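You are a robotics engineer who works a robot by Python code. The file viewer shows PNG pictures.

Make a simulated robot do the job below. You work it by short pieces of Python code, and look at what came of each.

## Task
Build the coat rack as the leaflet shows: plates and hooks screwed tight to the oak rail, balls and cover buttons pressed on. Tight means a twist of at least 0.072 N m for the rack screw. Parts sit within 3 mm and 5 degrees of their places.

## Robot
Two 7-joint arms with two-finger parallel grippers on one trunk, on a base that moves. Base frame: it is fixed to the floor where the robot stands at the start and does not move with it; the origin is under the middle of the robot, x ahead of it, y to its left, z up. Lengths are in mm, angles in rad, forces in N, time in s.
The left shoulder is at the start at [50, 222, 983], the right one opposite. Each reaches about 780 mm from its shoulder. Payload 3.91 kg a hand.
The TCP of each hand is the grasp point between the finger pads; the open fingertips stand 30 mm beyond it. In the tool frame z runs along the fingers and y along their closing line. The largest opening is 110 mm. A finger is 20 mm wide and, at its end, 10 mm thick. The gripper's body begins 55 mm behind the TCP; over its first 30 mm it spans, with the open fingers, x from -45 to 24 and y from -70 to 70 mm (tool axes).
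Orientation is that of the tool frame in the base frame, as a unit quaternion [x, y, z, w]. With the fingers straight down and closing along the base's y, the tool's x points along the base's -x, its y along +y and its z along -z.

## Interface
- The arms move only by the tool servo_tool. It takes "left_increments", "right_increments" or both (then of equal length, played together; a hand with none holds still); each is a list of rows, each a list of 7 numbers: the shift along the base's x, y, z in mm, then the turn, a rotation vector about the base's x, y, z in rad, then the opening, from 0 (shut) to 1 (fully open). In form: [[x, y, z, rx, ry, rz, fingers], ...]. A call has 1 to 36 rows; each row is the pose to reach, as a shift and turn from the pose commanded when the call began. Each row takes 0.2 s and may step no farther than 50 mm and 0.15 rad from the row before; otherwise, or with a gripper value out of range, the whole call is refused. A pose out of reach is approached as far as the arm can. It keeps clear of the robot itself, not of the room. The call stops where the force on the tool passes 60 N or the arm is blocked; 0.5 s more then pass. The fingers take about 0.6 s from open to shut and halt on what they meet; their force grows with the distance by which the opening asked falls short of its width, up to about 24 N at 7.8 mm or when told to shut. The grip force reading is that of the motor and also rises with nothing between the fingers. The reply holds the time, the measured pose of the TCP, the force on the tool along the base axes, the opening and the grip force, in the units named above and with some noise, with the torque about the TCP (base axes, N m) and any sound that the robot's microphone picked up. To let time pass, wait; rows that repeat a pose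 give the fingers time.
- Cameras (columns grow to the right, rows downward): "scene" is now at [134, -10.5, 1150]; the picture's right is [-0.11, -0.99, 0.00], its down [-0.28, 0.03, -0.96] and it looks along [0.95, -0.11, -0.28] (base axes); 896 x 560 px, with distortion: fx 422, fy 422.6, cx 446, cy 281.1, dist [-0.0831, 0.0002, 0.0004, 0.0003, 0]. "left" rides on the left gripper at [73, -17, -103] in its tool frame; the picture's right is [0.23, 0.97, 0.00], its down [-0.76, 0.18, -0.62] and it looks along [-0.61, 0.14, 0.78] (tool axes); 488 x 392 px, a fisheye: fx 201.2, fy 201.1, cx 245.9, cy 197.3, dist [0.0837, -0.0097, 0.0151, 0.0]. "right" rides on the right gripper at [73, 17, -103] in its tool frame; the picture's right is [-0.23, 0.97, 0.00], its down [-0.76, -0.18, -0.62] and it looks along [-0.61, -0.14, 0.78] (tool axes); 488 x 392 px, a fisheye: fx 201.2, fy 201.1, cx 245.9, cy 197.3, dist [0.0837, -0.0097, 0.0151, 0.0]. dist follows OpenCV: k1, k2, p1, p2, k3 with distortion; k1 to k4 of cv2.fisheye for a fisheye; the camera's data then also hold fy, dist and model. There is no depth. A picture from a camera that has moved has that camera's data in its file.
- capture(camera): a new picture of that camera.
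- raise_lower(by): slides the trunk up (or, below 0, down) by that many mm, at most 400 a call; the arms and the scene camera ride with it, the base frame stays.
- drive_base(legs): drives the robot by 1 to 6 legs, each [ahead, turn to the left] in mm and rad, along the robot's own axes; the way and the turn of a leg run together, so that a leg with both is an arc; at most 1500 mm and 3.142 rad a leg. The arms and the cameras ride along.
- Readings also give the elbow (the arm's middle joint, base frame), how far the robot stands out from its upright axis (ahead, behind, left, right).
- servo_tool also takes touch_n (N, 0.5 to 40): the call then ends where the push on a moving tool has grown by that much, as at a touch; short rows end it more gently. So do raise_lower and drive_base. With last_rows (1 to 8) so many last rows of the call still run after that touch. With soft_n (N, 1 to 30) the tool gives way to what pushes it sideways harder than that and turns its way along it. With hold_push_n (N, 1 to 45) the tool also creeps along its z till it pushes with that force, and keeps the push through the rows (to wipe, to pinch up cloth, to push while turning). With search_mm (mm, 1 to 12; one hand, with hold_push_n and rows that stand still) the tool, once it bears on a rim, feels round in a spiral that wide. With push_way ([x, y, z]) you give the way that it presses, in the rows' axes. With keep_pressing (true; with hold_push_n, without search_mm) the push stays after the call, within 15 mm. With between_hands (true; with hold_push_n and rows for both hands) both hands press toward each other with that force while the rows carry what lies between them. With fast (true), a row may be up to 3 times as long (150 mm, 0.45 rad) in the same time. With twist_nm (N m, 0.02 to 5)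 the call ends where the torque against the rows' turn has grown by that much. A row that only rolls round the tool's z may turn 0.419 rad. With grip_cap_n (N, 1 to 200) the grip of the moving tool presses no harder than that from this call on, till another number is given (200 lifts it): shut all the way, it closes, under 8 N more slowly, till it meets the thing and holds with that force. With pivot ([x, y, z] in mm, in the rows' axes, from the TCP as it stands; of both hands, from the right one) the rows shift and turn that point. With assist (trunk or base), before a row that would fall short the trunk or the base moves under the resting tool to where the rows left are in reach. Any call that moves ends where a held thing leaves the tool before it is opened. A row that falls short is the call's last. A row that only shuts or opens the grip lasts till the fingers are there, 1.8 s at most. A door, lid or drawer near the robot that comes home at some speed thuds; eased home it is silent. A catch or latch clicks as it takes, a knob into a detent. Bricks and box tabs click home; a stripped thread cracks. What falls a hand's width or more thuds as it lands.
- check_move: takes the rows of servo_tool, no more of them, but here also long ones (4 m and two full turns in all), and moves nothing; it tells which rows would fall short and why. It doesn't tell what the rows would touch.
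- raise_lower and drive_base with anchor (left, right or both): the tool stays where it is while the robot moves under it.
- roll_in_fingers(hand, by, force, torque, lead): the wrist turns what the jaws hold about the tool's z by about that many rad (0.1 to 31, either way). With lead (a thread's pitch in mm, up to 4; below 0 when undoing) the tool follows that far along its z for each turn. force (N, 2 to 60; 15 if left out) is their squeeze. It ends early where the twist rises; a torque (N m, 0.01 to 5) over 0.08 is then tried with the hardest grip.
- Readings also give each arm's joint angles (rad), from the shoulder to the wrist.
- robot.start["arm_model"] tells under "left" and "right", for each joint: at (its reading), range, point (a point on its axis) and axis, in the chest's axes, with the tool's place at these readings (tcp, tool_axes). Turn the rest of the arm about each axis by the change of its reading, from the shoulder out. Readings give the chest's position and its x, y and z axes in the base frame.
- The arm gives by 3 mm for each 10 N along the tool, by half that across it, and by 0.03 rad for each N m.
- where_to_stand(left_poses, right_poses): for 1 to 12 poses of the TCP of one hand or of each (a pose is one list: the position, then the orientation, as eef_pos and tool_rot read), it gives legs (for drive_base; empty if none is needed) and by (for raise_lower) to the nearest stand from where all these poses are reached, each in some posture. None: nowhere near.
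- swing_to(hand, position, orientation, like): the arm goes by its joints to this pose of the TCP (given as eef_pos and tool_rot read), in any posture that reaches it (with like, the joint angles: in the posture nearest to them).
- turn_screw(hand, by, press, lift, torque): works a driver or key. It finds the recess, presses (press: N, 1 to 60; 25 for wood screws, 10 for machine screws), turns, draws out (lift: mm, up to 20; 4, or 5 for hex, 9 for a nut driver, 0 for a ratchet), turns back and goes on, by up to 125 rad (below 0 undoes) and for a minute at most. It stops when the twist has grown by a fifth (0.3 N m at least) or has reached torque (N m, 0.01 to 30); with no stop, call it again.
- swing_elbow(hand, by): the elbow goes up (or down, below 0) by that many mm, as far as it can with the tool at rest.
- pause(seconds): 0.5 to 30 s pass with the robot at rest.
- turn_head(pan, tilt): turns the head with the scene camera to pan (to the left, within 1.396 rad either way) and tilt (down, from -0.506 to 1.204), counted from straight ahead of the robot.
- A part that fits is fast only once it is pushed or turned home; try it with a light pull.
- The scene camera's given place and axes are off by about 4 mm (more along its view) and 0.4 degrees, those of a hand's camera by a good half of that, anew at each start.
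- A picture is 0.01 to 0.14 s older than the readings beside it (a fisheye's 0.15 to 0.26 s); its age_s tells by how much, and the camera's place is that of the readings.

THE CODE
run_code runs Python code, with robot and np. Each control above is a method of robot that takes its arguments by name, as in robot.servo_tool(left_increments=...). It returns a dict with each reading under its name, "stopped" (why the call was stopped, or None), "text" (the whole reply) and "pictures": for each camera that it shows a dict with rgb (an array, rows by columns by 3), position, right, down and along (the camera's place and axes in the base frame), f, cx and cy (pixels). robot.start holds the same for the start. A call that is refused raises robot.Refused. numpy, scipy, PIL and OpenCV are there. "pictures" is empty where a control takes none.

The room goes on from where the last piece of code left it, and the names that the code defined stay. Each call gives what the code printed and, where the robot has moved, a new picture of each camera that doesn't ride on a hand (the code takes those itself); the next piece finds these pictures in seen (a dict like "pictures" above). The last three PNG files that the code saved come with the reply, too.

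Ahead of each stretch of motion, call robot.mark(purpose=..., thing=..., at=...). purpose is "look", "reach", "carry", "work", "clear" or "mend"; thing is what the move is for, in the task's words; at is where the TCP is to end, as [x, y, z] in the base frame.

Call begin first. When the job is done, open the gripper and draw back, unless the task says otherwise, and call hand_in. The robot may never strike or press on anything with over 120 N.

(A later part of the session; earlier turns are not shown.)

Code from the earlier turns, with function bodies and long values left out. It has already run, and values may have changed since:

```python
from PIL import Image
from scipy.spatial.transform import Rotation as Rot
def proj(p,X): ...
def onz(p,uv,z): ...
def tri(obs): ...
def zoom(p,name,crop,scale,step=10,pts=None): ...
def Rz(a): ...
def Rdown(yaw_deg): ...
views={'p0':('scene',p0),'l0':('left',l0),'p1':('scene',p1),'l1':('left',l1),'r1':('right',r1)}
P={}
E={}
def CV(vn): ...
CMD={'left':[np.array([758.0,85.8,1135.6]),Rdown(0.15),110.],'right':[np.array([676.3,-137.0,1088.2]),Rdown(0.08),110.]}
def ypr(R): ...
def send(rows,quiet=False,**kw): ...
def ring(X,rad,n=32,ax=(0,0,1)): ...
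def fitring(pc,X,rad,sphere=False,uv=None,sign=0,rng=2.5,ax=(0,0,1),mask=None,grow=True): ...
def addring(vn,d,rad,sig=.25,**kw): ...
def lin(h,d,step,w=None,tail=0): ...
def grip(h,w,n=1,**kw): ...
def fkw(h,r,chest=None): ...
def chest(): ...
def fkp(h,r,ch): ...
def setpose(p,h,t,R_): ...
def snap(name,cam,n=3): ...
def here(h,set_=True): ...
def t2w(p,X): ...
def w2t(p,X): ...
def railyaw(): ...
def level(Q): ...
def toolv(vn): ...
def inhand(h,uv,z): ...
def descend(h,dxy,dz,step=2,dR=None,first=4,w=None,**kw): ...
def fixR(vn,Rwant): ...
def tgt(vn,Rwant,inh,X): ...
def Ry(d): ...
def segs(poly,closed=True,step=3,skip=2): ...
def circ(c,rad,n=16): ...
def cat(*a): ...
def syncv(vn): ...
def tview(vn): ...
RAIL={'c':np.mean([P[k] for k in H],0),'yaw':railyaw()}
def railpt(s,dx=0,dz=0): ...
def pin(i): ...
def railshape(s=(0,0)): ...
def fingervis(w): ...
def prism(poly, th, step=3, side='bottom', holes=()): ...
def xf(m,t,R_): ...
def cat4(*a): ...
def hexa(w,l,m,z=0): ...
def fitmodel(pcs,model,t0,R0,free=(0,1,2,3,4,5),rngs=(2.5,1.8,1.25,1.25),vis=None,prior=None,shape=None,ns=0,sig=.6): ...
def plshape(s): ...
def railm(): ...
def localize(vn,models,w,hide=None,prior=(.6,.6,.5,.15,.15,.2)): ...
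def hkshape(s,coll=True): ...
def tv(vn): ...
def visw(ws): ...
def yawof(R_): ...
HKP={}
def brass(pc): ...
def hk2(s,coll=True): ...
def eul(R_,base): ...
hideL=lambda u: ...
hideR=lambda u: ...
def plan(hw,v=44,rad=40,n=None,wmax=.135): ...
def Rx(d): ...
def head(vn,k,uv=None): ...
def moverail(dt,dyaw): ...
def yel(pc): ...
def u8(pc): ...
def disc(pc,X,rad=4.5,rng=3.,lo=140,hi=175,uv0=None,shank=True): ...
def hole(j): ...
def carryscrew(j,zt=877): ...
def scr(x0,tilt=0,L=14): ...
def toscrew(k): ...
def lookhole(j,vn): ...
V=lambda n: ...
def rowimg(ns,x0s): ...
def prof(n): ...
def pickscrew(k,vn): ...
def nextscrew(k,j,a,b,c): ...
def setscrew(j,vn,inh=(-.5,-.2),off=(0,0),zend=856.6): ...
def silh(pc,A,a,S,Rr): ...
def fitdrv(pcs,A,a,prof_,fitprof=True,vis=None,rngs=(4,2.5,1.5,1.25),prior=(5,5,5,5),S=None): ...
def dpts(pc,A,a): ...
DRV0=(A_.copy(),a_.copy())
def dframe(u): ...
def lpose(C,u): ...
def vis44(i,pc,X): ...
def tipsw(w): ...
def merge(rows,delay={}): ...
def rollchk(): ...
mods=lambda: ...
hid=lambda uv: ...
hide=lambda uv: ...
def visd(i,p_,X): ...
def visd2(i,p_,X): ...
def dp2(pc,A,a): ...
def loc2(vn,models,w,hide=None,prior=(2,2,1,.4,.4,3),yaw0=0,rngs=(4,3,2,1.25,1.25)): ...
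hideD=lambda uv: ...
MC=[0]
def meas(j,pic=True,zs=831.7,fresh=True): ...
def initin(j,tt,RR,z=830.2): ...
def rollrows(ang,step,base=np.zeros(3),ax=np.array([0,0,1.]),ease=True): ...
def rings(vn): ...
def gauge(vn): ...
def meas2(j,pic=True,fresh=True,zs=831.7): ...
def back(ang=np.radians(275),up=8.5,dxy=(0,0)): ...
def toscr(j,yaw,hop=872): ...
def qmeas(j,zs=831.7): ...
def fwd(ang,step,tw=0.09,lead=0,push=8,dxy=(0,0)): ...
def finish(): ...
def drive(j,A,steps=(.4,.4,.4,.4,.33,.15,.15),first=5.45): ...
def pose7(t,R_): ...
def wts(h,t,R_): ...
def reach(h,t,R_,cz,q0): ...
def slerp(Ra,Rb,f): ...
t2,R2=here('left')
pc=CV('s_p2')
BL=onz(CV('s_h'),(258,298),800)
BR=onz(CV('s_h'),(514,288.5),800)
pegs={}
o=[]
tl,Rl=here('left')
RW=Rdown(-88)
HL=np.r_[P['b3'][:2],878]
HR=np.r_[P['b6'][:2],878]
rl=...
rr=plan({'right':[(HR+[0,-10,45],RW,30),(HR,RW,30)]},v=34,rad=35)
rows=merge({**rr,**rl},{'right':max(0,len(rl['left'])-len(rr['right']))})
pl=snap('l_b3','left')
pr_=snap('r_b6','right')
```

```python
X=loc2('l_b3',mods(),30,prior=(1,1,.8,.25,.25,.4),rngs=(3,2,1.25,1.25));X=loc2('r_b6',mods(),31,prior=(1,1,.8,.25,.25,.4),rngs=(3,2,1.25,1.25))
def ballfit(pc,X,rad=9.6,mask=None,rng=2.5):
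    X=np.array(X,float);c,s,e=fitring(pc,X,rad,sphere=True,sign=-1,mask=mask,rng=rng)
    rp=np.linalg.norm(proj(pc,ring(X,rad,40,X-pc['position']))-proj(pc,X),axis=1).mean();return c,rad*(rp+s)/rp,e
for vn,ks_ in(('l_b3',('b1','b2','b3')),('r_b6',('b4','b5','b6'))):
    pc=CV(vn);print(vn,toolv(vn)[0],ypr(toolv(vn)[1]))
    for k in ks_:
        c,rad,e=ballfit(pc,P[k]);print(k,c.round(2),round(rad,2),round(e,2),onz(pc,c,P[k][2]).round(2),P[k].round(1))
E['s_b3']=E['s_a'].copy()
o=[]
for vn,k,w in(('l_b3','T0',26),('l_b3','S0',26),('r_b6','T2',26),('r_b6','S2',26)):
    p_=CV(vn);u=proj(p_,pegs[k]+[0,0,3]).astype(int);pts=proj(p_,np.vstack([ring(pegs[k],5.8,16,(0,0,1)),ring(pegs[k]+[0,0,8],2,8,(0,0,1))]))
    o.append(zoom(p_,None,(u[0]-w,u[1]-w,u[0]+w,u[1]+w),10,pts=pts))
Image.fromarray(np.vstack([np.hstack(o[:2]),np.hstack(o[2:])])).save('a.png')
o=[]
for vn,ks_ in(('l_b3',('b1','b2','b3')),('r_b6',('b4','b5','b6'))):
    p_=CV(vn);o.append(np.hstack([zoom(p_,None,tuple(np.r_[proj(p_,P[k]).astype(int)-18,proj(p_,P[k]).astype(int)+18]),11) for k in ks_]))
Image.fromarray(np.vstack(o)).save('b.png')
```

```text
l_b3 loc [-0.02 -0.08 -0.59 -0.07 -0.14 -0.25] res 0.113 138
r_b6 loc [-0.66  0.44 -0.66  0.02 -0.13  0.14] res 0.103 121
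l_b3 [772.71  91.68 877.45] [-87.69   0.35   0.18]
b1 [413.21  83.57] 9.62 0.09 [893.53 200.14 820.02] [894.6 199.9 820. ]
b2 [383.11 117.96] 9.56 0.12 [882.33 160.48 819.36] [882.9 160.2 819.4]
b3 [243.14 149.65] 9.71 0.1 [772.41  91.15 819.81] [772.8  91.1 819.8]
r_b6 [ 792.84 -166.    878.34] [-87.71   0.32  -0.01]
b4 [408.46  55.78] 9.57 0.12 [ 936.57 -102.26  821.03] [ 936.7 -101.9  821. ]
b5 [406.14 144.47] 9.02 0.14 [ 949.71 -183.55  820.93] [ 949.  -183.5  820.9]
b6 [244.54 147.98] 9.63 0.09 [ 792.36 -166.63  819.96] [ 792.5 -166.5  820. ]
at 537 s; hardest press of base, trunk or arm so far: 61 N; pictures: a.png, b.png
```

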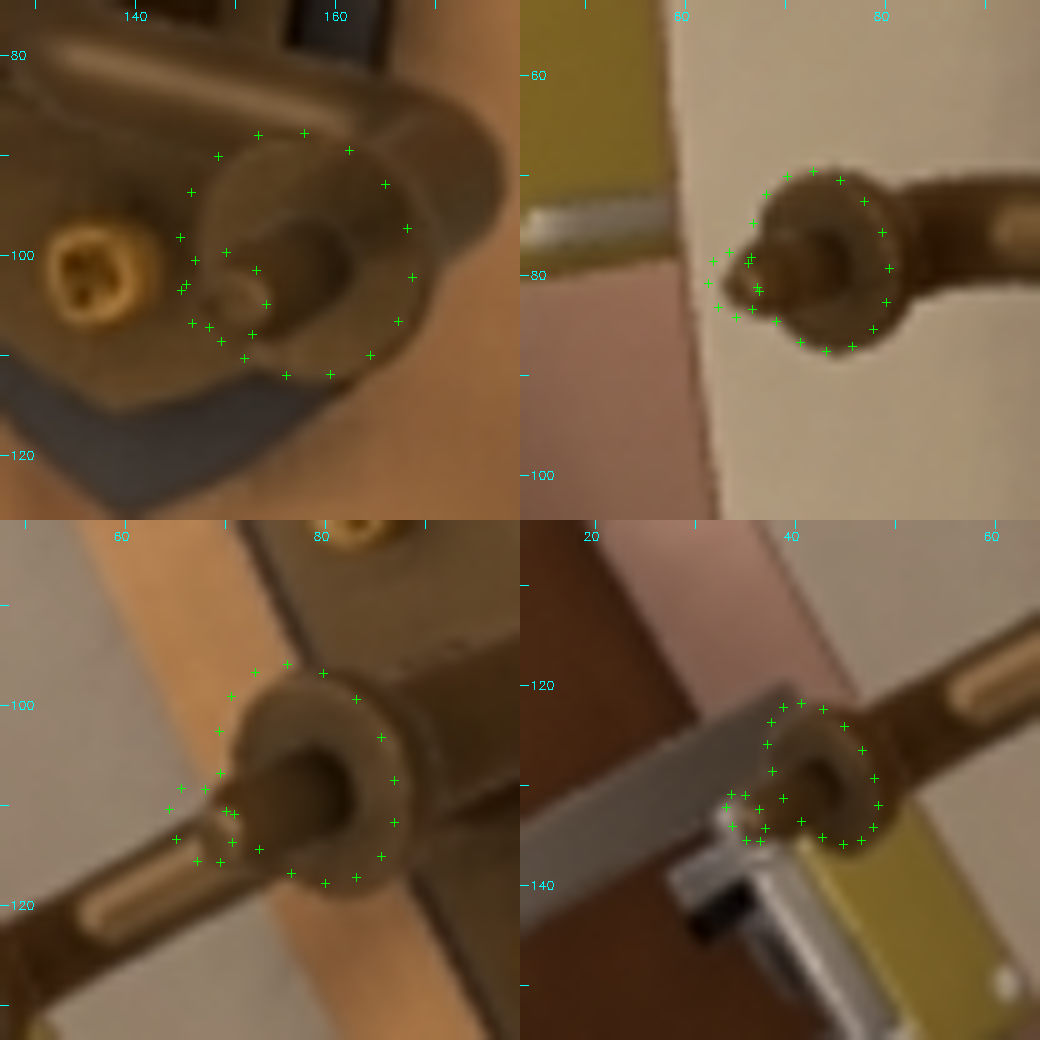

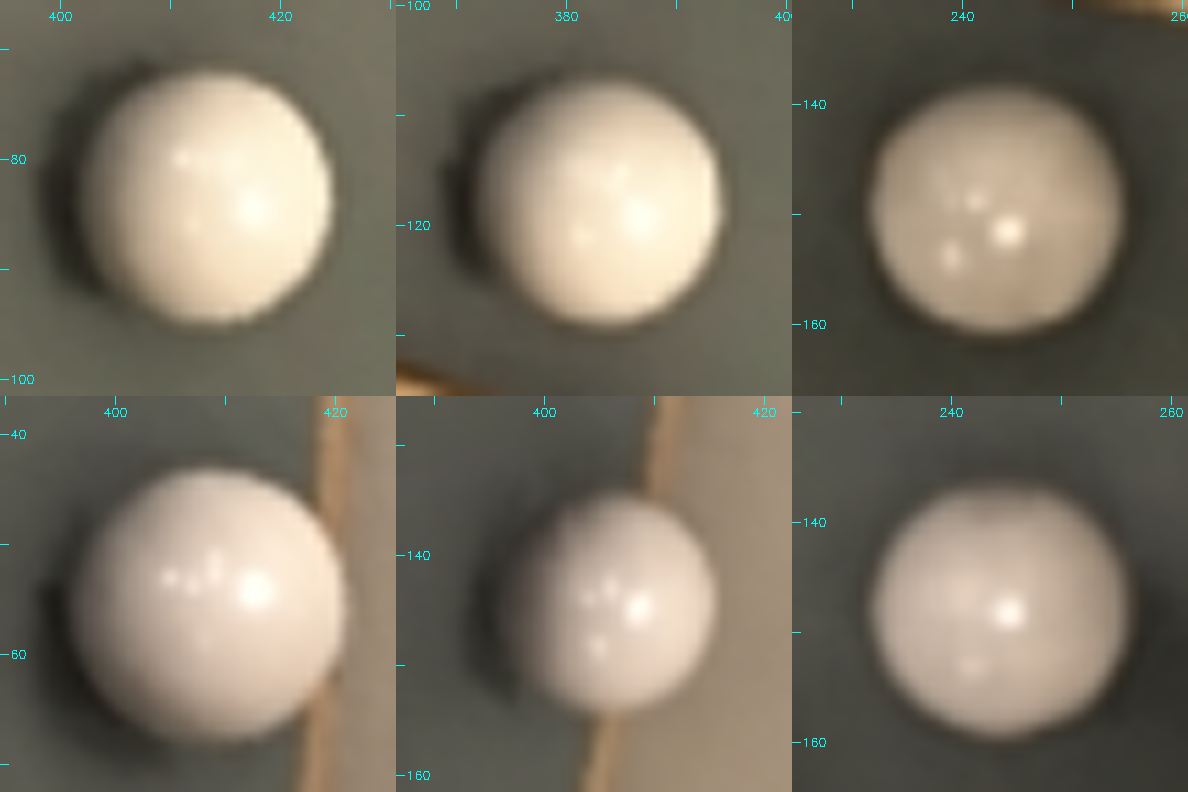

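```python
def colshape(x):
    q,t=circ((0,0,0),5.8+x[0],28);N=q/np.linalg.norm(q,axis=1)[:,None];return q,t,N,np.full(len(q),2.+x[1])
cand=['l_b3','r_b6','l_h2','l_h','s_b3','s_h']+['rm%d'%i for i in(4,5,9,10,15,16,21,22,27,28,33,34,39)]
for vn in('l_h2','l_h'):
    hd=lambda uv:(uv[:,0]>215)
    loc2(vn,mods(),42,hd,prior=(1,1,.8,.25,.25,.4),rngs=(3,2,1.25,1.25))
PEG={}
for k in pegs:
    pcs=[];names=[]
    for vn in cand:
        pc=CV(vn);d=np.linalg.norm(pc['position']-pegs[k]);u=proj(pc,pegs[k])
        if pc['model']=='fisheye':
            if d>290 or np.hypot(u[0]-245.9,u[1]-197.3)>222 or u[1]<12: continue
            if not fingervis(32)(0,pc,ring(pegs[k],8,8)).all(): continue
            if vn.startswith('rm') and (hideD(proj(pc,ring(pegs[k],8,8)))).any(): continue
        pcs.append(pc);names.append(vn)
    t_,R_,x,e,_=fitmodel(pcs,None,pegs[k],np.eye(3),free=(0,1,2),shape=colshape,ns=2,prior=[2,2,2,1,1,1,.5,1.5],rngs=(2.5,1.8,1.25,1.25))
    PEG[k]=t_;print(k,t_.round(2),(t_-pegs[k]).round(2),'r,th',(x[6:]+[5.8,2]).round(2),round(e,2),names)
o=[]
for vn,k,w in(('l_b3','T0',26),('l_b3','S0',26),('r_b6','T2',26),('r_b6','S2',26)):
    p_=CV(vn);u=proj(p_,PEG[k]+[0,0,3]).astype(int);pts=proj(p_,np.vstack([ring(PEG[k],5.8,16,(0,0,1)),ring(PEG[k],2.3,8,(0,0,1)),ring(PEG[k]+[0,0,7.5],1.4,8,(0,0,1))]))
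    o.append(zoom(p_,None,(u[0]-w,u[1]-w,u[0]+w,u[1]+w),10,pts=pts))
Image.fromarray(np.vstack([np.hstack(o[:2]),np.hstack(o[2:])])).save('a.png')
```

```text
l_h2 loc [-0.7  -0.67  0.25 -0.05  0.06 -0.05] res 0.119 120
l_h loc [-0.39 -1.18  0.55 -0.2   0.06 -0.02] res 0.131 122
T0 [719.79 137.41 889.  ] [ 0.71 -0.28 -0.6 ] r,th [5.91 0.58] 0.17 ['l_b3', 's_b3', 's_h', 'rm4', 'rm5']
S0 [649.21 135.96 863.02] [ 0.45 -0.18  0.1 ] r,th [5.71 1.84] 0.27 ['l_b3', 's_b3', 's_h', 'rm4', 'rm5', 'rm9', 'rm10', 'rm15', 'rm21', 'rm27']
T1 [720.33  22.41 889.06] [ 0.72  0.3  -0.66] r,th [5.75 0.51] 0.25 ['l_h2', 'l_h', 's_b3', 's_h', 'rm5', 'rm9', 'rm10', 'rm15', 'rm16', 'rm39']
S1 [650.22  21.31 863.14] [ 0.81 -0.    0.48] r,th [5.78 0.65] 0.24 ['s_b3', 's_h', 'rm4', 'rm5', 'rm9', 'rm10', 'rm15', 'rm16', 'rm21', 'rm22', 'rm27', 'rm33', 'rm39']
T2 [721.5  -92.73 889.19] [-0.13 -0.82 -0.46] r,th [5.89 0.61] 0.22 ['r_b6', 'l_h2', 's_b3', 's_h', 'rm16', 'rm21', 'rm22', 'rm27', 'rm28']
S2 [651.58 -93.61 863.14] [ 0.18 -0.83  0.46] r,th [5.73 2.36] 0.18 ['r_b6', 'l_h2', 's_b3', 's_h', 'rm21', 'rm22', 'rm27', 'rm28', 'rm33', 'rm34', 'rm39']
at 537 s; hardest press of base, trunk or arm so far: 61 N; pictures: a.png
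```

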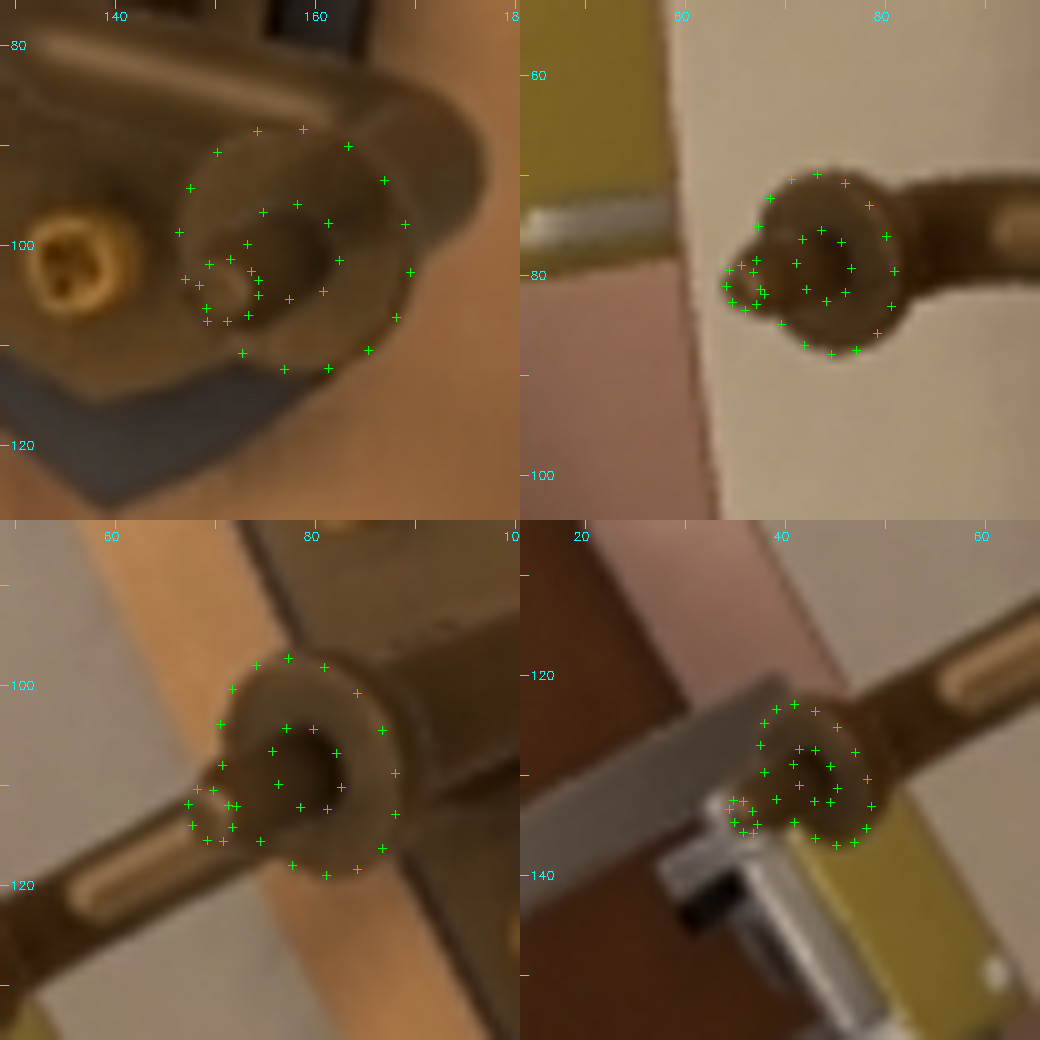

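```python
PEGL={k:Rz(-np.radians(RAIL['yaw']))@(v-RAIL['c']) for k,v in PEG.items()};print({k:v.round(2) for k,v in PEGL.items()})
def peg(k): return RAIL['c']+Rz(np.radians(RAIL['yaw']))@PEGL[k]
MID={'left':-.2,'right':-.35}
def ballrows(vn,k,zb=820.2):
    h=views[vn][0];pc=CV(vn);c,rad,e=ballfit(pc,P[k]);B=onz(pc,c,zb);tt,RR=toolv(vn)
    Rw=Rdown(ypr(RR)[0]);d=tgt(vn,Rw,[0,MID[h],24.3],B);rv=Rot.from_matrix(fixR(vn,Rw)).as_rotvec();print(h,k,B.round(2),round(rad,2),'move',d.round(2))
    w=CMD[h][2]/110;return np.array([np.r_[d[:2],d[2]*f,rv,ww] for f,ww in((.4,w),(.8,w),(.97,27/110),(1,24/110))]),B
rl,BLw=ballrows('l_b3','b3');rr,BRw=ballrows('r_b6','b6')
robot.mark(purpose='reach',thing='balls',at=[float(x) for x in BLw+[0,0,24.3]])
r=send({'left':rl,'right':rr})
r=send({'left':np.array([[0,0,0,0,0,0,0.]]),'right':np.array([[0,0,0,0,0,0,0.]])})
print(here('left')[0],here('right')[0])
pl=snap('l_g3','left');pr_=snap('r_g6','right')
Image.fromarray(np.hstack([zoom(pl,None,(200,130,290,220),7),zoom(pr_,None,(200,130,290,220),7)])).save('a.png')
```

```text
{'T0': array([ 41.31, 114.77,  69.87]), 'S0': array([-29.28, 114.23,  43.89]), 'T1': array([40.37, -0.23, 69.93]), 'S1': array([-29.75,  -0.42,  44.01]), 'T2': array([  40.07, -115.36,   70.06]), 'S2': array([ -29.86, -115.35,   44.  ])}
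left b3 [772.36  91.32 820.2 ] 9.71 move [ -0.14  -0.35 -32.95]
right b6 [ 792.38 -166.52  820.2 ] 9.63 move [ -0.11  -0.51 -33.84]
t 537.9 stopped: None
  left pos [773.9, 91.6, 844.5] cmd [772.5  91.2 843.9] ypr [-87.89  -0.24   0.09] F [1.2, 0.3, 0.5] T [0.03, -0.01, -0.03] w 23.9 g 0.1 q [1.49, 0.52, -1.82, 1.79, 1.44, -1.31, -0.23]
  right pos [793.8, -166.9, 843.4] cmd [ 792.1 -166.1  843.8] ypr [-88.06  -0.24  -0.08] F [-0.3, -0.8, 0.2] T [0.01, -0.04, 0.03] w 24.1 g 0.1 q [1.19, 0.74, -1.43, 1.8, -1.87, 1.52, -0.55]
  > left joints allow a turn about the tool's z of: [2.793, -3.316]
  > right joints allow a turn about the tool's z of: [3.665, -2.443]
  > hardest press of base, trunk or arm so far: 61 N
  > stops so far: 1
t 538.5 stopped: None
  left pos [773.9, 91.6, 844.5] cmd [772.5  91.2 843.9] ypr [-88.06  -0.24   0.09] F [0.4, 1.0, 0.4] T [-0.02, 0.02, 0.0] w 18.6 g 24.3 q [1.49, 0.52, -1.82, 1.79, 1.44, -1.31, -0.23]
  right pos [793.8, -167.1, 843.3] cmd [ 792.1 -166.1  843.8] ypr [-88.06  -0.24  -0.08] F [-1.2, 0.5, 0.4] T [0.0, 0.0, 0.03] w 18.7 g 23.4 q [1.19, 0.74, -1.43, 1.8, -1.87, 1.52, -0.55]
  > left joints allow a turn about the tool's z of: [2.793, -3.316]
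  > right joints allow a turn about the tool's z of: [3.665, -2.443]
  > hardest press of base, trunk or arm so far: 61 N
  > stops so far: 1
[773.14  91.01 845.01] [ 792.09 -166.81  843.54]
at 539 s; hardest press of base, trunk or arm so far: 61 N; pictures: scene, a.png
```

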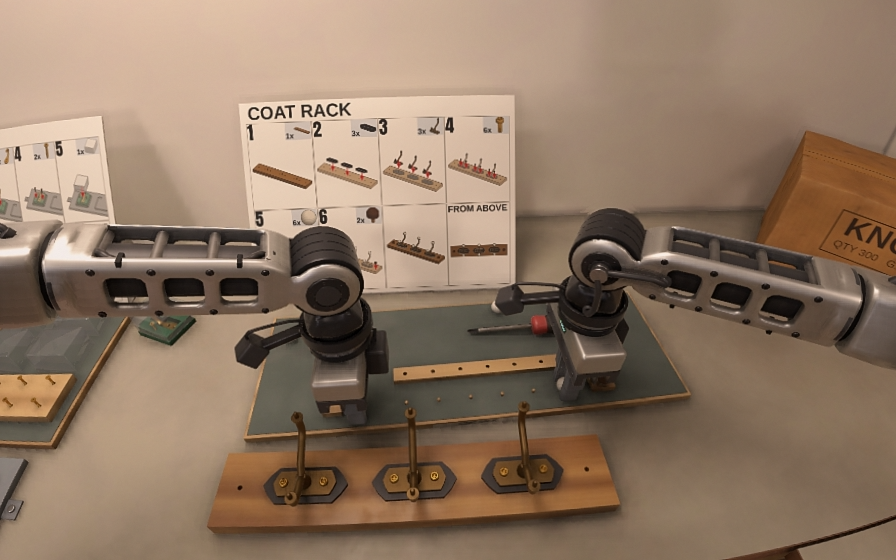

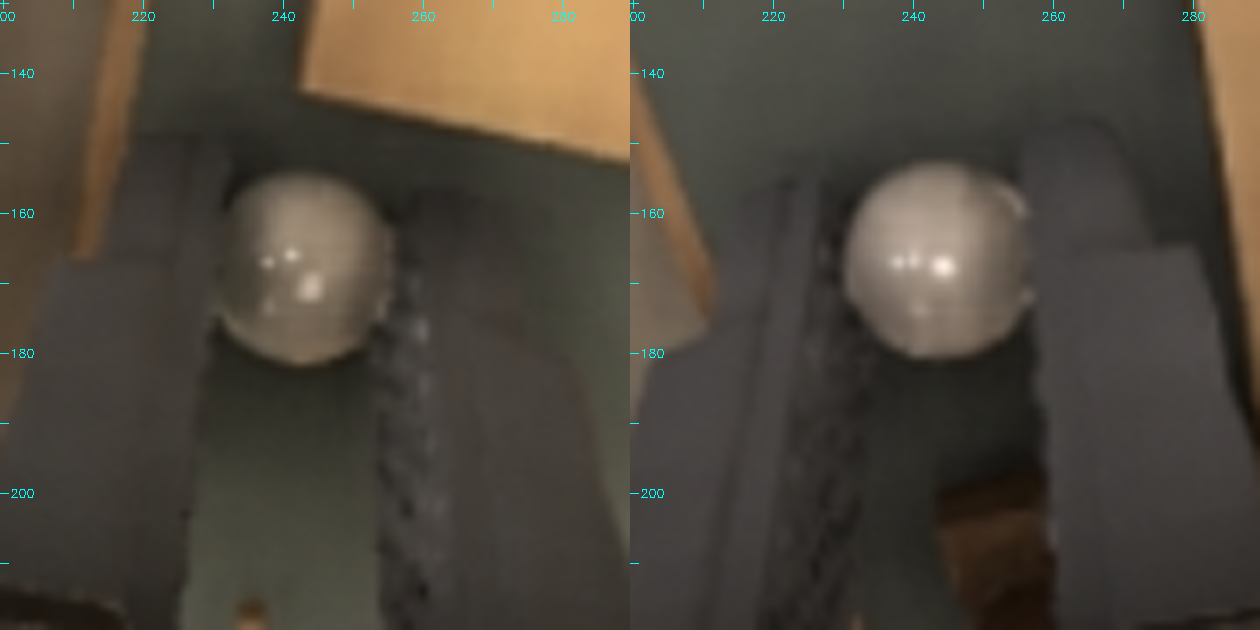

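```python
BIN={}
def topmask(h): 
    return lambda n:np.abs(n[:,1])>.45
def inball(vn,zt=None,zb=820.2):
    h=views[vn][0];ct=tv(vn)
    if zt is None: tt,RR=toolv(vn);zt=(tt[2]-zb)
    X0=np.array([0,MID[h],zt]);c,rad,e=ballfit(ct,X0,mask=topmask(h));B=onz(ct,c,zt);c,rad,e=ballfit(ct,B,mask=topmask(h),rng=1.5);B=onz(ct,c,zt)
    print(h,'ball in tool',B.round(2),'px',c.round(2),'rad',round(rad,2),round(e,2));return B,c
for vn in('l_g3','r_g6'):
    loc2(vn,mods(),18.6,prior=(1,1,.8,.25,.25,.4),rngs=(3,2,1.25,1.25));print(toolv(vn)[0],ypr(toolv(vn)[1]));BIN[views[vn][0]]=inball(vn)[0]
def carryrows(h,k,via=None,hov=30):
    t,R_=here(h);Rw=Rdown(ypr(R_)[0]);T=peg(k)+[0,0,hov]-Rw@BIN[h];zt=max(T[2]+3,946)
    w=[(t+[0,0,14],R_,0),(np.r_[t[:2],zt],Rw,0)]+([(np.r_[via,zt],Rw,0)] if via is not None else [])+[(np.r_[T[:2],zt],Rw,0)]+([(T,Rw,0)] if zt-T[2]>6 else [])
    R=plan({h:w},v=36,rad=28)[h];return np.vstack([R,R[-1:]]),w[-1][0]
rl,TLh=carryrows('left','T0');rr,TRh=carryrows('right','T2')
robot.mark(purpose='carry',thing='balls',at=[float(x) for x in TLh])
r=send(merge({'left':rl,'right':rr}))
def lookpeg(h,k,pic='a.png'):
    MC[0]+=1;vn='%sp%d'%(h[0],MC[0]);snap(vn,h)
    hd=lambda uv:np.hypot(uv[:,0]-243,uv[:,1]-167)<17
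    loc2(vn,mods(),18.6,hd,prior=(1,1,.8,.25,.25,.4),rngs=(3,2,1.25,1.25));pc=CV(vn);tt,RR=toolv(vn)
    B,c=inball(vn,BIN[h][2]);G=peg(k)
    vis=lambda i,p_,X:fingervis(17)(i,p_,X)&(np.hypot(*(proj(p_,X)-c).T)>15.5)
    t_,_,x,e,X=fitmodel([pc],colshape([0,-1]),G,np.eye(3),free=(0,1),vis=vis,prior=[1.5]*6,rngs=(2,1.5,1.25,1.25))
    Bw=tt+RR@B;print(' tcp',tt.round(2),ypr(RR),'ball',Bw.round(2),'peg',G.round(2),'seen',(t_-G).round(2),len(X),round(e,2),'ball-peg',(Bw-t_).round(2))
    u=proj(pc,G).astype(int);pts=proj(pc,np.vstack([ring(t_,5.8,16,(0,0,1)),ring(t_+[0,0,7],1.4,6,(0,0,1)),ring(Bw,9.6,16,Bw-pc['position'])]))
    im=zoom(pc,pic,(213,122,273,187),11,pts=pts)
    return vn,B,t_,im
vl,Bl,Gl,i1=lookpeg('left','T0',None);vr,Br,Gr,i2=lookpeg('right','T2',None)
Image.fromarray(np.hstack([i1,i2])).save('a.png')
```

```text
l_g3 loc [-0.06 -0.14 -0.28 -0.07 -0.13 -0.16] res 0.189 109
[773.19  91.16 845.29] [-87.81  -0.1    0.09]
left ball in tool [-0.39 -0.23 25.09] px [242.46 168.06] rad 9.9 0.11
r_g6 loc [-0.67  0.65 -0.27  0.05 -0.1   0.06] res 0.095 108
[ 792.76 -167.45  843.82] [-88.11  -0.04  -0.01]
right ball in tool [ 0.8  -0.16 23.62] px [244.03 166.82] rad 9.82 0.14
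t 540.5 stopped: None
  left pos [720.6, 138.5, 946.5] cmd [720.  137.8 947.1] ypr [-88.06  -0.24   0.09] F [-0.9, -0.8, 0.0] T [0.0, 0.02, 0.04] w 18.6 g 23.8 q [1.66, 0.77, -1.69, 2.13, 1.59, -1.49, -0.18]
  right pos [723.3, -92.2, 944.8] cmd [721.7 -93.5 946. ] ypr [-88.06  -0.24  -0.08] F [-0.2, -0.6, -1.1] T [0.03, 0.02, 0.0] w 18.7 g 24.0 q [1.35, 0.6, -1.35, 2.07, -1.69, 1.74, -0.16]
  > left joints allow a turn about the tool's z of: [2.793, -3.142]
  > right joints allow a turn about the tool's z of: [3.142, -2.793]
  > hardest press of base, trunk or arm so far: 61 N
  > stops so far: 1
lp40 loc [ 0.78  0.71 -0.1   0.09 -0.09 -0.59] res 0.145 187
left ball in tool [-1.28 -1.14 25.09] px [241.   168.82] rad 11.0 0.23
 tcp [719.58 137.77 947.45] [-87.66  -0.22   0.1 ] ball [718.59 136.49 922.35] peg [719.79 137.41 889.  ] seen [-0.49  0.22  0.  ] 18 0.17 ball-peg [-0.71 -1.14 33.35]
rp41 loc [ 0.05  1.23 -0.37  0.1  -0.06 -0.14] res 0.117 148
right ball in tool [ 0.82 -0.13 23.62] px [244.06 166.8 ] rad 9.9 0.18
 tcp [722.24 -93.83 947.08] [-87.92  -0.22   0.04] ball [722.17 -93.   923.46] peg [721.5  -92.73 889.19] seen [-0.12 -0.08  0.  ] 19 0.27 ball-peg [ 0.78 -0.2  34.27]
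at 541 s; hardest press of base, trunk or arm so far: 61 N; pictures: scene, a.png
```

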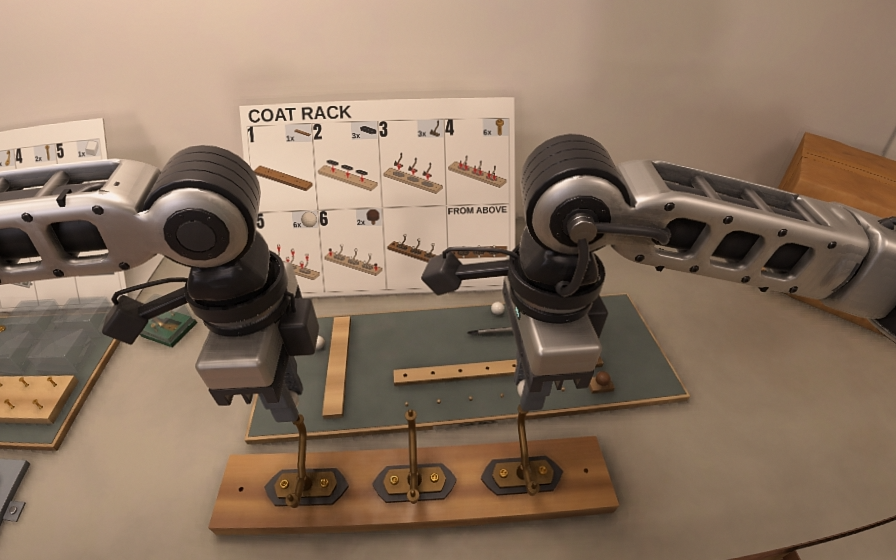

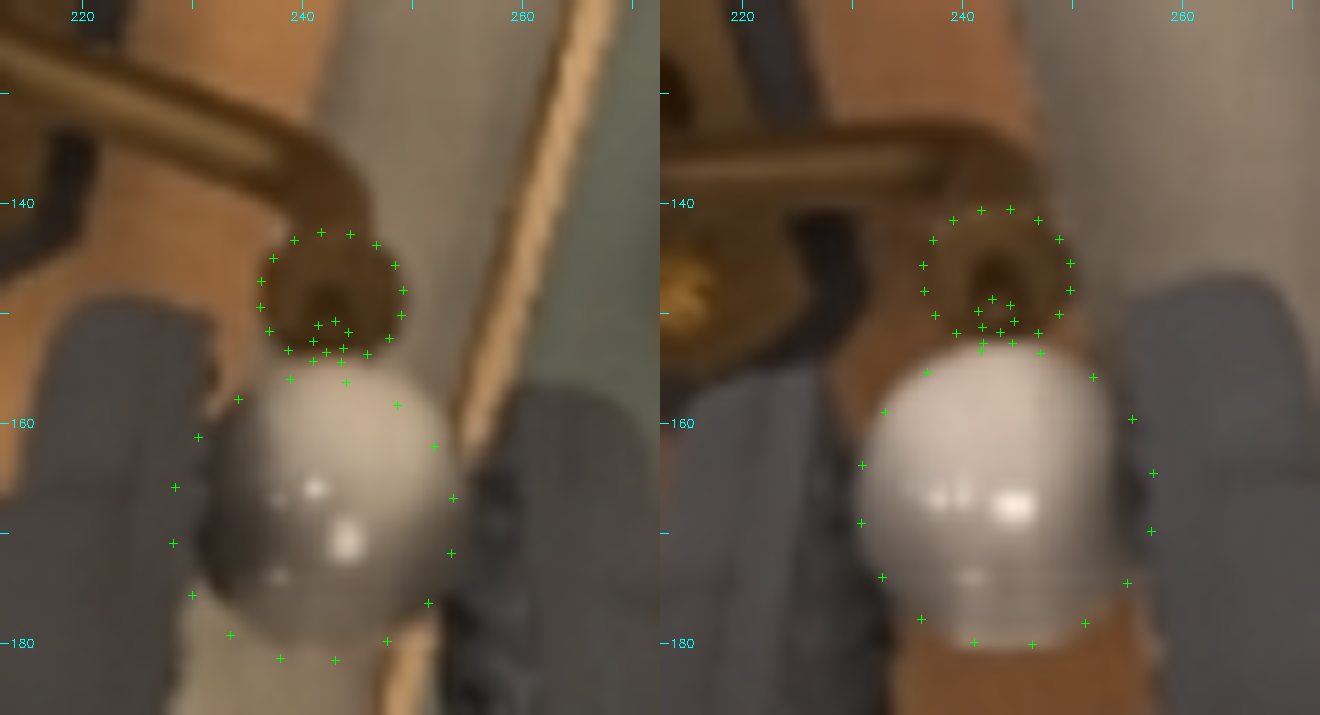

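```python
def lower(h,vn,k,G,touch=4,wseen=.6):
    tt,RR=toolv(vn);Gm=peg(k)*(1-wseen)+G*wseen;Rw=Rdown(ypr(RR)[0]);d=tgt(vn,Rw,BIN[h],Gm+[0,0,8.7]);print('move',d.round(2))
    D=-d[2];t0=here(h)[0]
    robot.mark(purpose='work',thing='ball',at=[float(x) for x in t0+d])
    st=[D*.3,D-12,D-8.5]+list(np.arange(D-7,D+2.1,1.5))
    r=descend(h,d[:2],0,step=st,dR=fixR(vn,Rw),touch_n=touch)
    t1=here(h)[0];print('went',(t1-t0).round(2),'ball centre over collar',round(8.7+D+(t1-t0)[2],2));return t0[2]-D
zL=lower('left',vl,'T0',Gl)
p=snap('l_t','left');ps=snap('s_t','scene')
zoom(p,'a.png',(203,122,283,197),10);
```

```text
move [  0.13   0.16 -24.65]
t 543.5 stopped: stopped in row 10 (left hand): the force on the tool changed by as much as was asked; the commanded pose now lies on the row's line, as far along as the tool got
  left pos [720.2, 138.0, 921.5] cmd [720.2 138.  921.5] ypr [-88.05  -0.4    0.09] F [-0.3, -0.1, 0.4] T [0.02, -0.08, -0.03] w 18.6 g 23.8 q [1.64, 0.76, -1.74, 2.13, 1.54, -1.44, -0.16]
  > left joints allow a turn about the tool's z of: [2.793, -3.142]
  > heard: snap
  > hardest press of base, trunk or arm so far: 61 N
  > stops so far: 1
  > stopped in row 10 (left hand): the force on the tool changed by as much as was asked; the commanded pose now lies on the row's line, as far along as the tool got
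went [ -0.83  -1.11 -24.92] ball centre over collar 8.44
at 543 s; hardest press of base, trunk or arm so far: 61 N; pictures: scene, a.png
```

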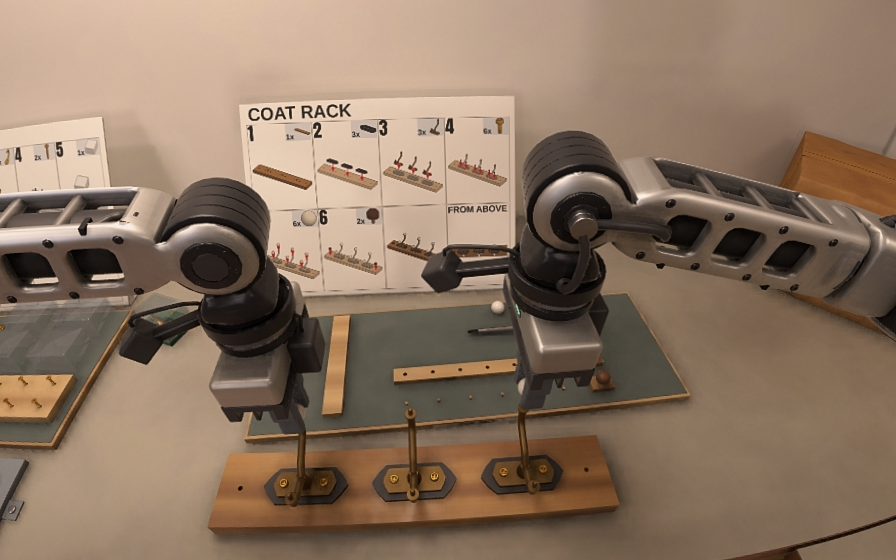

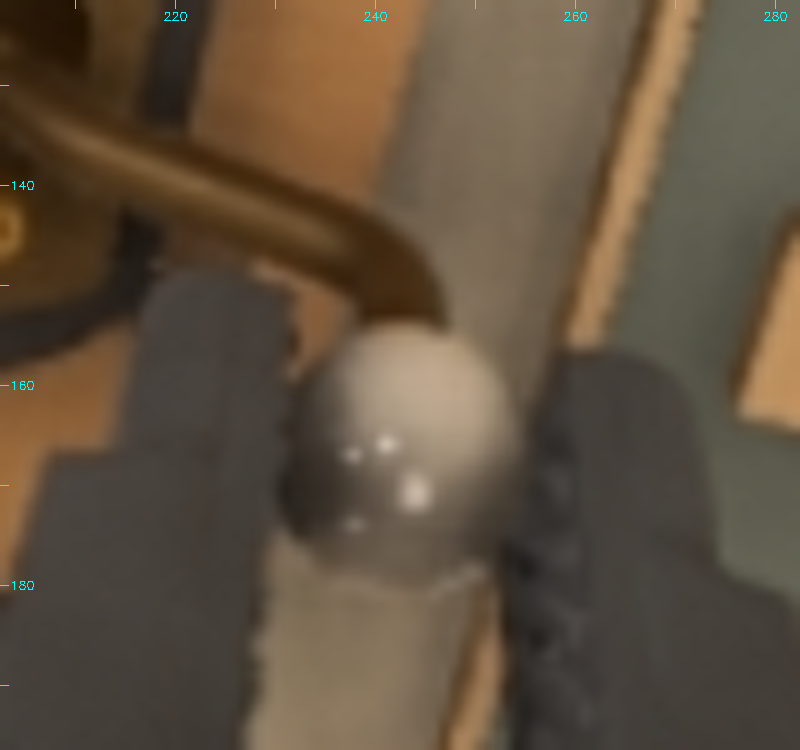

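```python
def presspull(h,dn=2.2,up=1.0):
    r=send({h:np.array([[0,0,-dn,0,0,0,0]]*3)},quiet=True);z1=here(h)[0][2];f1=r[h+'_wrist_force'];hs=[l for l in r['text'].split('\n') if 'heard' in l or 'mean' in l]
    r=send({h:np.array([[0,0,dn+up,0,0,0,0]]*3)},quiet=True);z2=here(h)[0][2]
    print(h,'press',f1,round(z1,2),hs,'pull',r[h+'_wrist_force'],round(z2,2),[l for l in r['text'].split('\n') if 'heard' in l or 'mean' in l],r['stopped'],r['clock']);return r
print(here('left')[0])
r=presspull('left')
p=snap('l_t2','left');zoom(p,'a.png',(203,122,283,197),10);
```

```text
[719.53 137.38 922.43]
left press [-1.6, -1.0, 4.3] 922.83 ['left_mean force: [-0.71, -1.44, 4.81]', 'right_mean force: [0.27, -0.2, -0.06]'] pull [-0.1, -1.1, -2.4] 922.64 ['left_mean force: [-0.25, -2.35, -2.58]', 'right_mean force: [0.12, -0.06, -0.17]'] None 544.8
at 545 s; hardest press of base, trunk or arm so far: 61 N; pictures: scene, a.png
```

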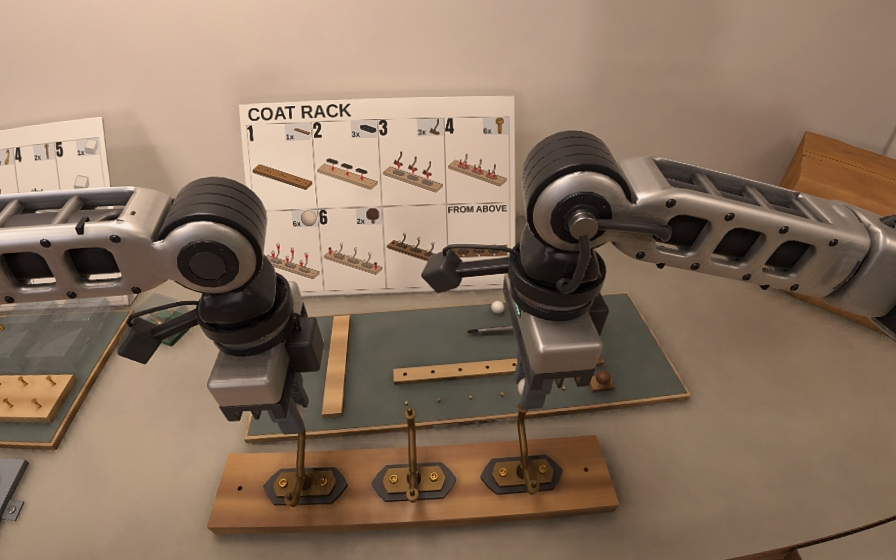

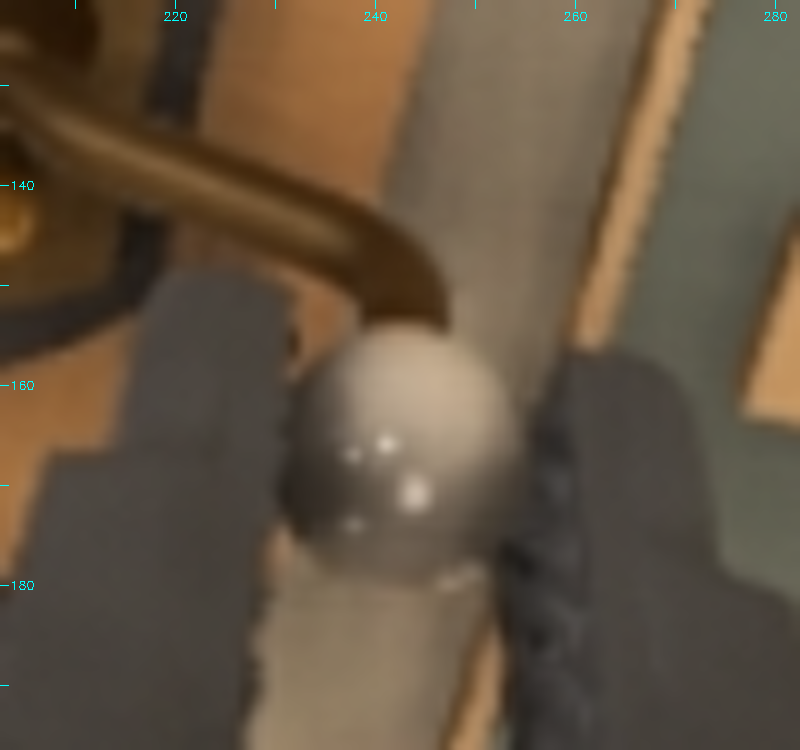

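```python
def letgo(h,w=29): return send({h:np.array([[0,0,-.9,0,0,0,w/110]])},quiet=True)
robot.mark(purpose='clear',thing='ball',at=[float(x) for x in here('left')[0]])
r=letgo('left');print(r['left_gripper_width'],r['left_wrist_force'])
vr,Br,Gr,i2=lookpeg('right','T2',None)
zR=lower('right',vr,'T2',Gr)
p=snap('r_t','right');zoom(p,'a.png',(203,122,283,197),10);
```

```text
29.3 [1.1, 0.0, -0.1]
rp42 loc [-0.38  0.85 -0.59  0.06 -0.04 -0.15] res 0.114 149
right ball in tool [ 0.8  -0.14 23.62] px [244.05 166.82] rad 9.89 0.18
 tcp [722.5  -93.88 946.67] [-87.89  -0.16  -0.04] ball [722.39 -93.1  923.05] peg [721.5  -92.73 889.19] seen [0.17 0.2  0.  ] 20 0.22 ball-peg [ 0.71 -0.57 33.86]
move [ -0.7    0.47 -25.16]
t 548.2 stopped: stopped in row 10 (right hand): the force on the tool changed by as much as was asked; the commanded pose now lies on the row's line, as far along as the tool got
  right pos [722.4, -91.5, 920.6] cmd [722.4 -91.5 920.6] ypr [-88.06  -0.32   0.01] F [0.5, -1.1, -1.1] T [0.0, -0.13, -0.01] w 18.7 g 24.3 q [1.31, 0.6, -1.39, 2.07, -1.75, 1.7, -0.17]
  > right joints allow a turn about the tool's z of: [3.142, -2.793]
  > heard: snap
  > hardest press of base, trunk or arm so far: 61 N
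  > stops so far: 1
  > stopped in row 10 (right hand): the force on the tool changed by as much as was asked; the commanded pose now lies on the row's line, as far along as the tool got
went [ -0.29   0.22 -24.95] ball centre over collar 8.91
at 548 s; hardest press of base, trunk or arm so far: 61 N; pictures: scene, a.png
```

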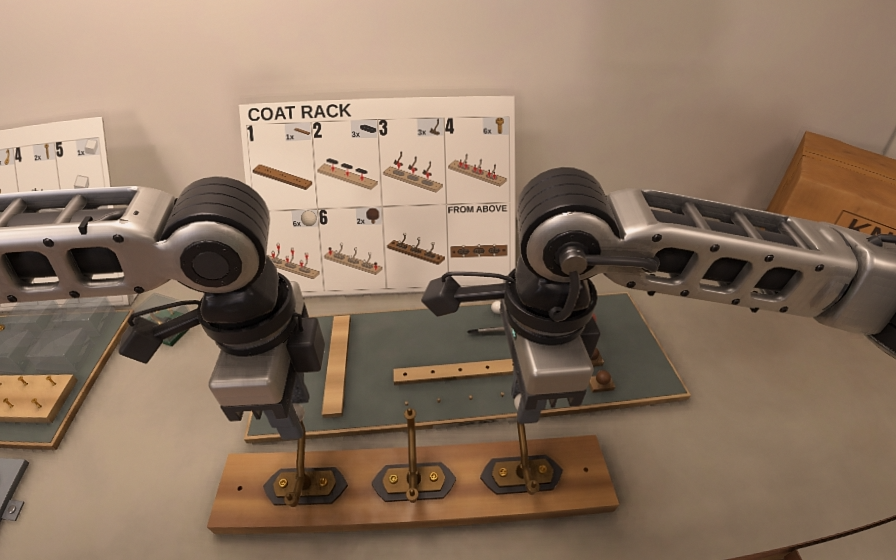

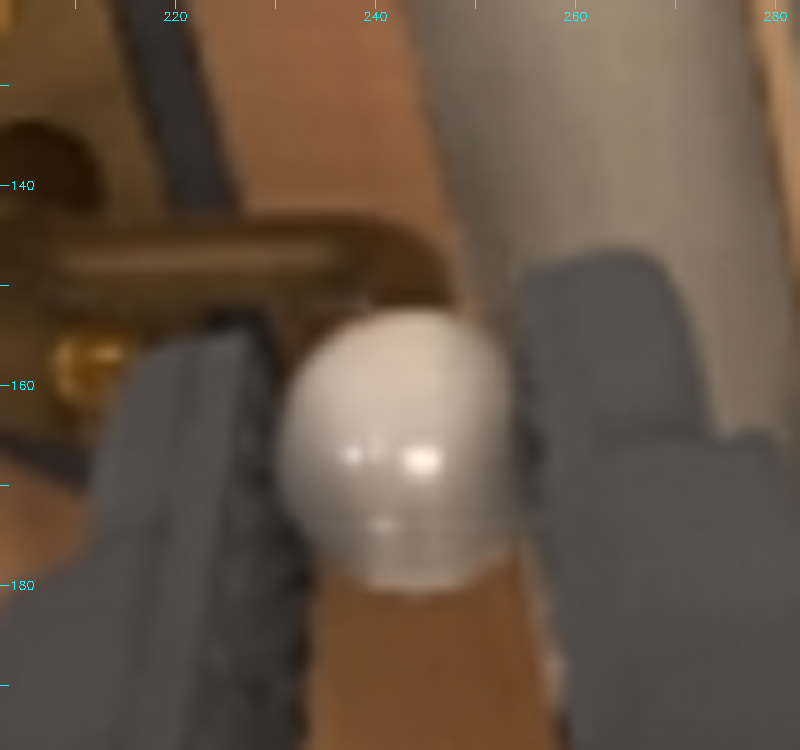

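```python
def meanz(r,h): return eval([l for l in r['text'].split('\n') if l.startswith(h+'_mean force')][0].split(':')[1])[2]
def toball(h,k,w=30):
    t,R_=here(h);Rw=Rdown(-88);H_=np.r_[P[k][:2],878];zt=948;d=H_[:2]-t[:2];d/=np.linalg.norm(d)
    R=plan({h:[(t+[0,0,20],R_,w),(np.r_[t[:2],zt+4],Rw,w),(np.r_[t[:2]+d*110,zt],Rw,w),(H_+[0,0,25],Rw,w),(H_,Rw,w)]},v=40,rad=25)[h];return np.vstack([R,R[-1:]]),H_
r=presspull('right')
if meanz(r,'right')<-1.3:
    robot.mark(purpose='clear',thing='ball',at=[float(x) for x in here('right')[0]]);r=letgo('right')
    rl,HL=toball('left','b2');rr,HR=toball('right','b4')
    robot.mark(purpose='reach',thing='balls',at=[float(x) for x in HL])
    r=send(merge({'left':rl,'right':rr}))
    pl=snap('l_b2','left');pr_=snap('r_b4','right')
    Image.fromarray(np.hstack([pl['rgb'],pr_['rgb']])).resize((1464,588)).save('a.png')
```

```text
right press [0.4, -0.9, 4.6] 921.0 ['left_mean force: [-0.28, -0.16, -0.44]', 'right_mean force: [-0.84, -0.47, 3.64]'] pull [-0.4, 0.3, -1.7] 921.42 ['left_mean force: [0.26, -0.29, 0.14]', 'right_mean force: [-0.71, 0.52, -2.6]'] None 549.6
t 552.5 stopped: None
  left pos [885.1, 160.7, 877.6] cmd [882.9 160.2 878. ] ypr [-88.06   0.16   0.16] F [0.5, 0.4, -0.8] T [0.0, 0.03, 0.05] w 29.3 g 0.1 q [1.51, 0.53, -1.72, 1.36, 1.55, -1.39, -0.7]
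  right pos [938.4, -102.2, 876.8] cmd [ 936.7 -101.9  878. ] ypr [-88.22  -0.08   0.08] F [-0.5, -0.3, 0.3] T [-0.02, 0.0, -0.03] w 29.6 g 0.0 q [1.36, 0.23, -1.41, 0.93, -1.8, 1.53, -0.92]
  > left joints allow a turn about the tool's z of: [2.269, -3.665]
  > right joints allow a turn about the tool's z of: [4.014, -2.094]
  > hardest press of base, trunk or arm so far: 61 N
  > stops so far: 1
at 553 s; hardest press of base, trunk or arm so far: 61 N; pictures: scene, a.png
```

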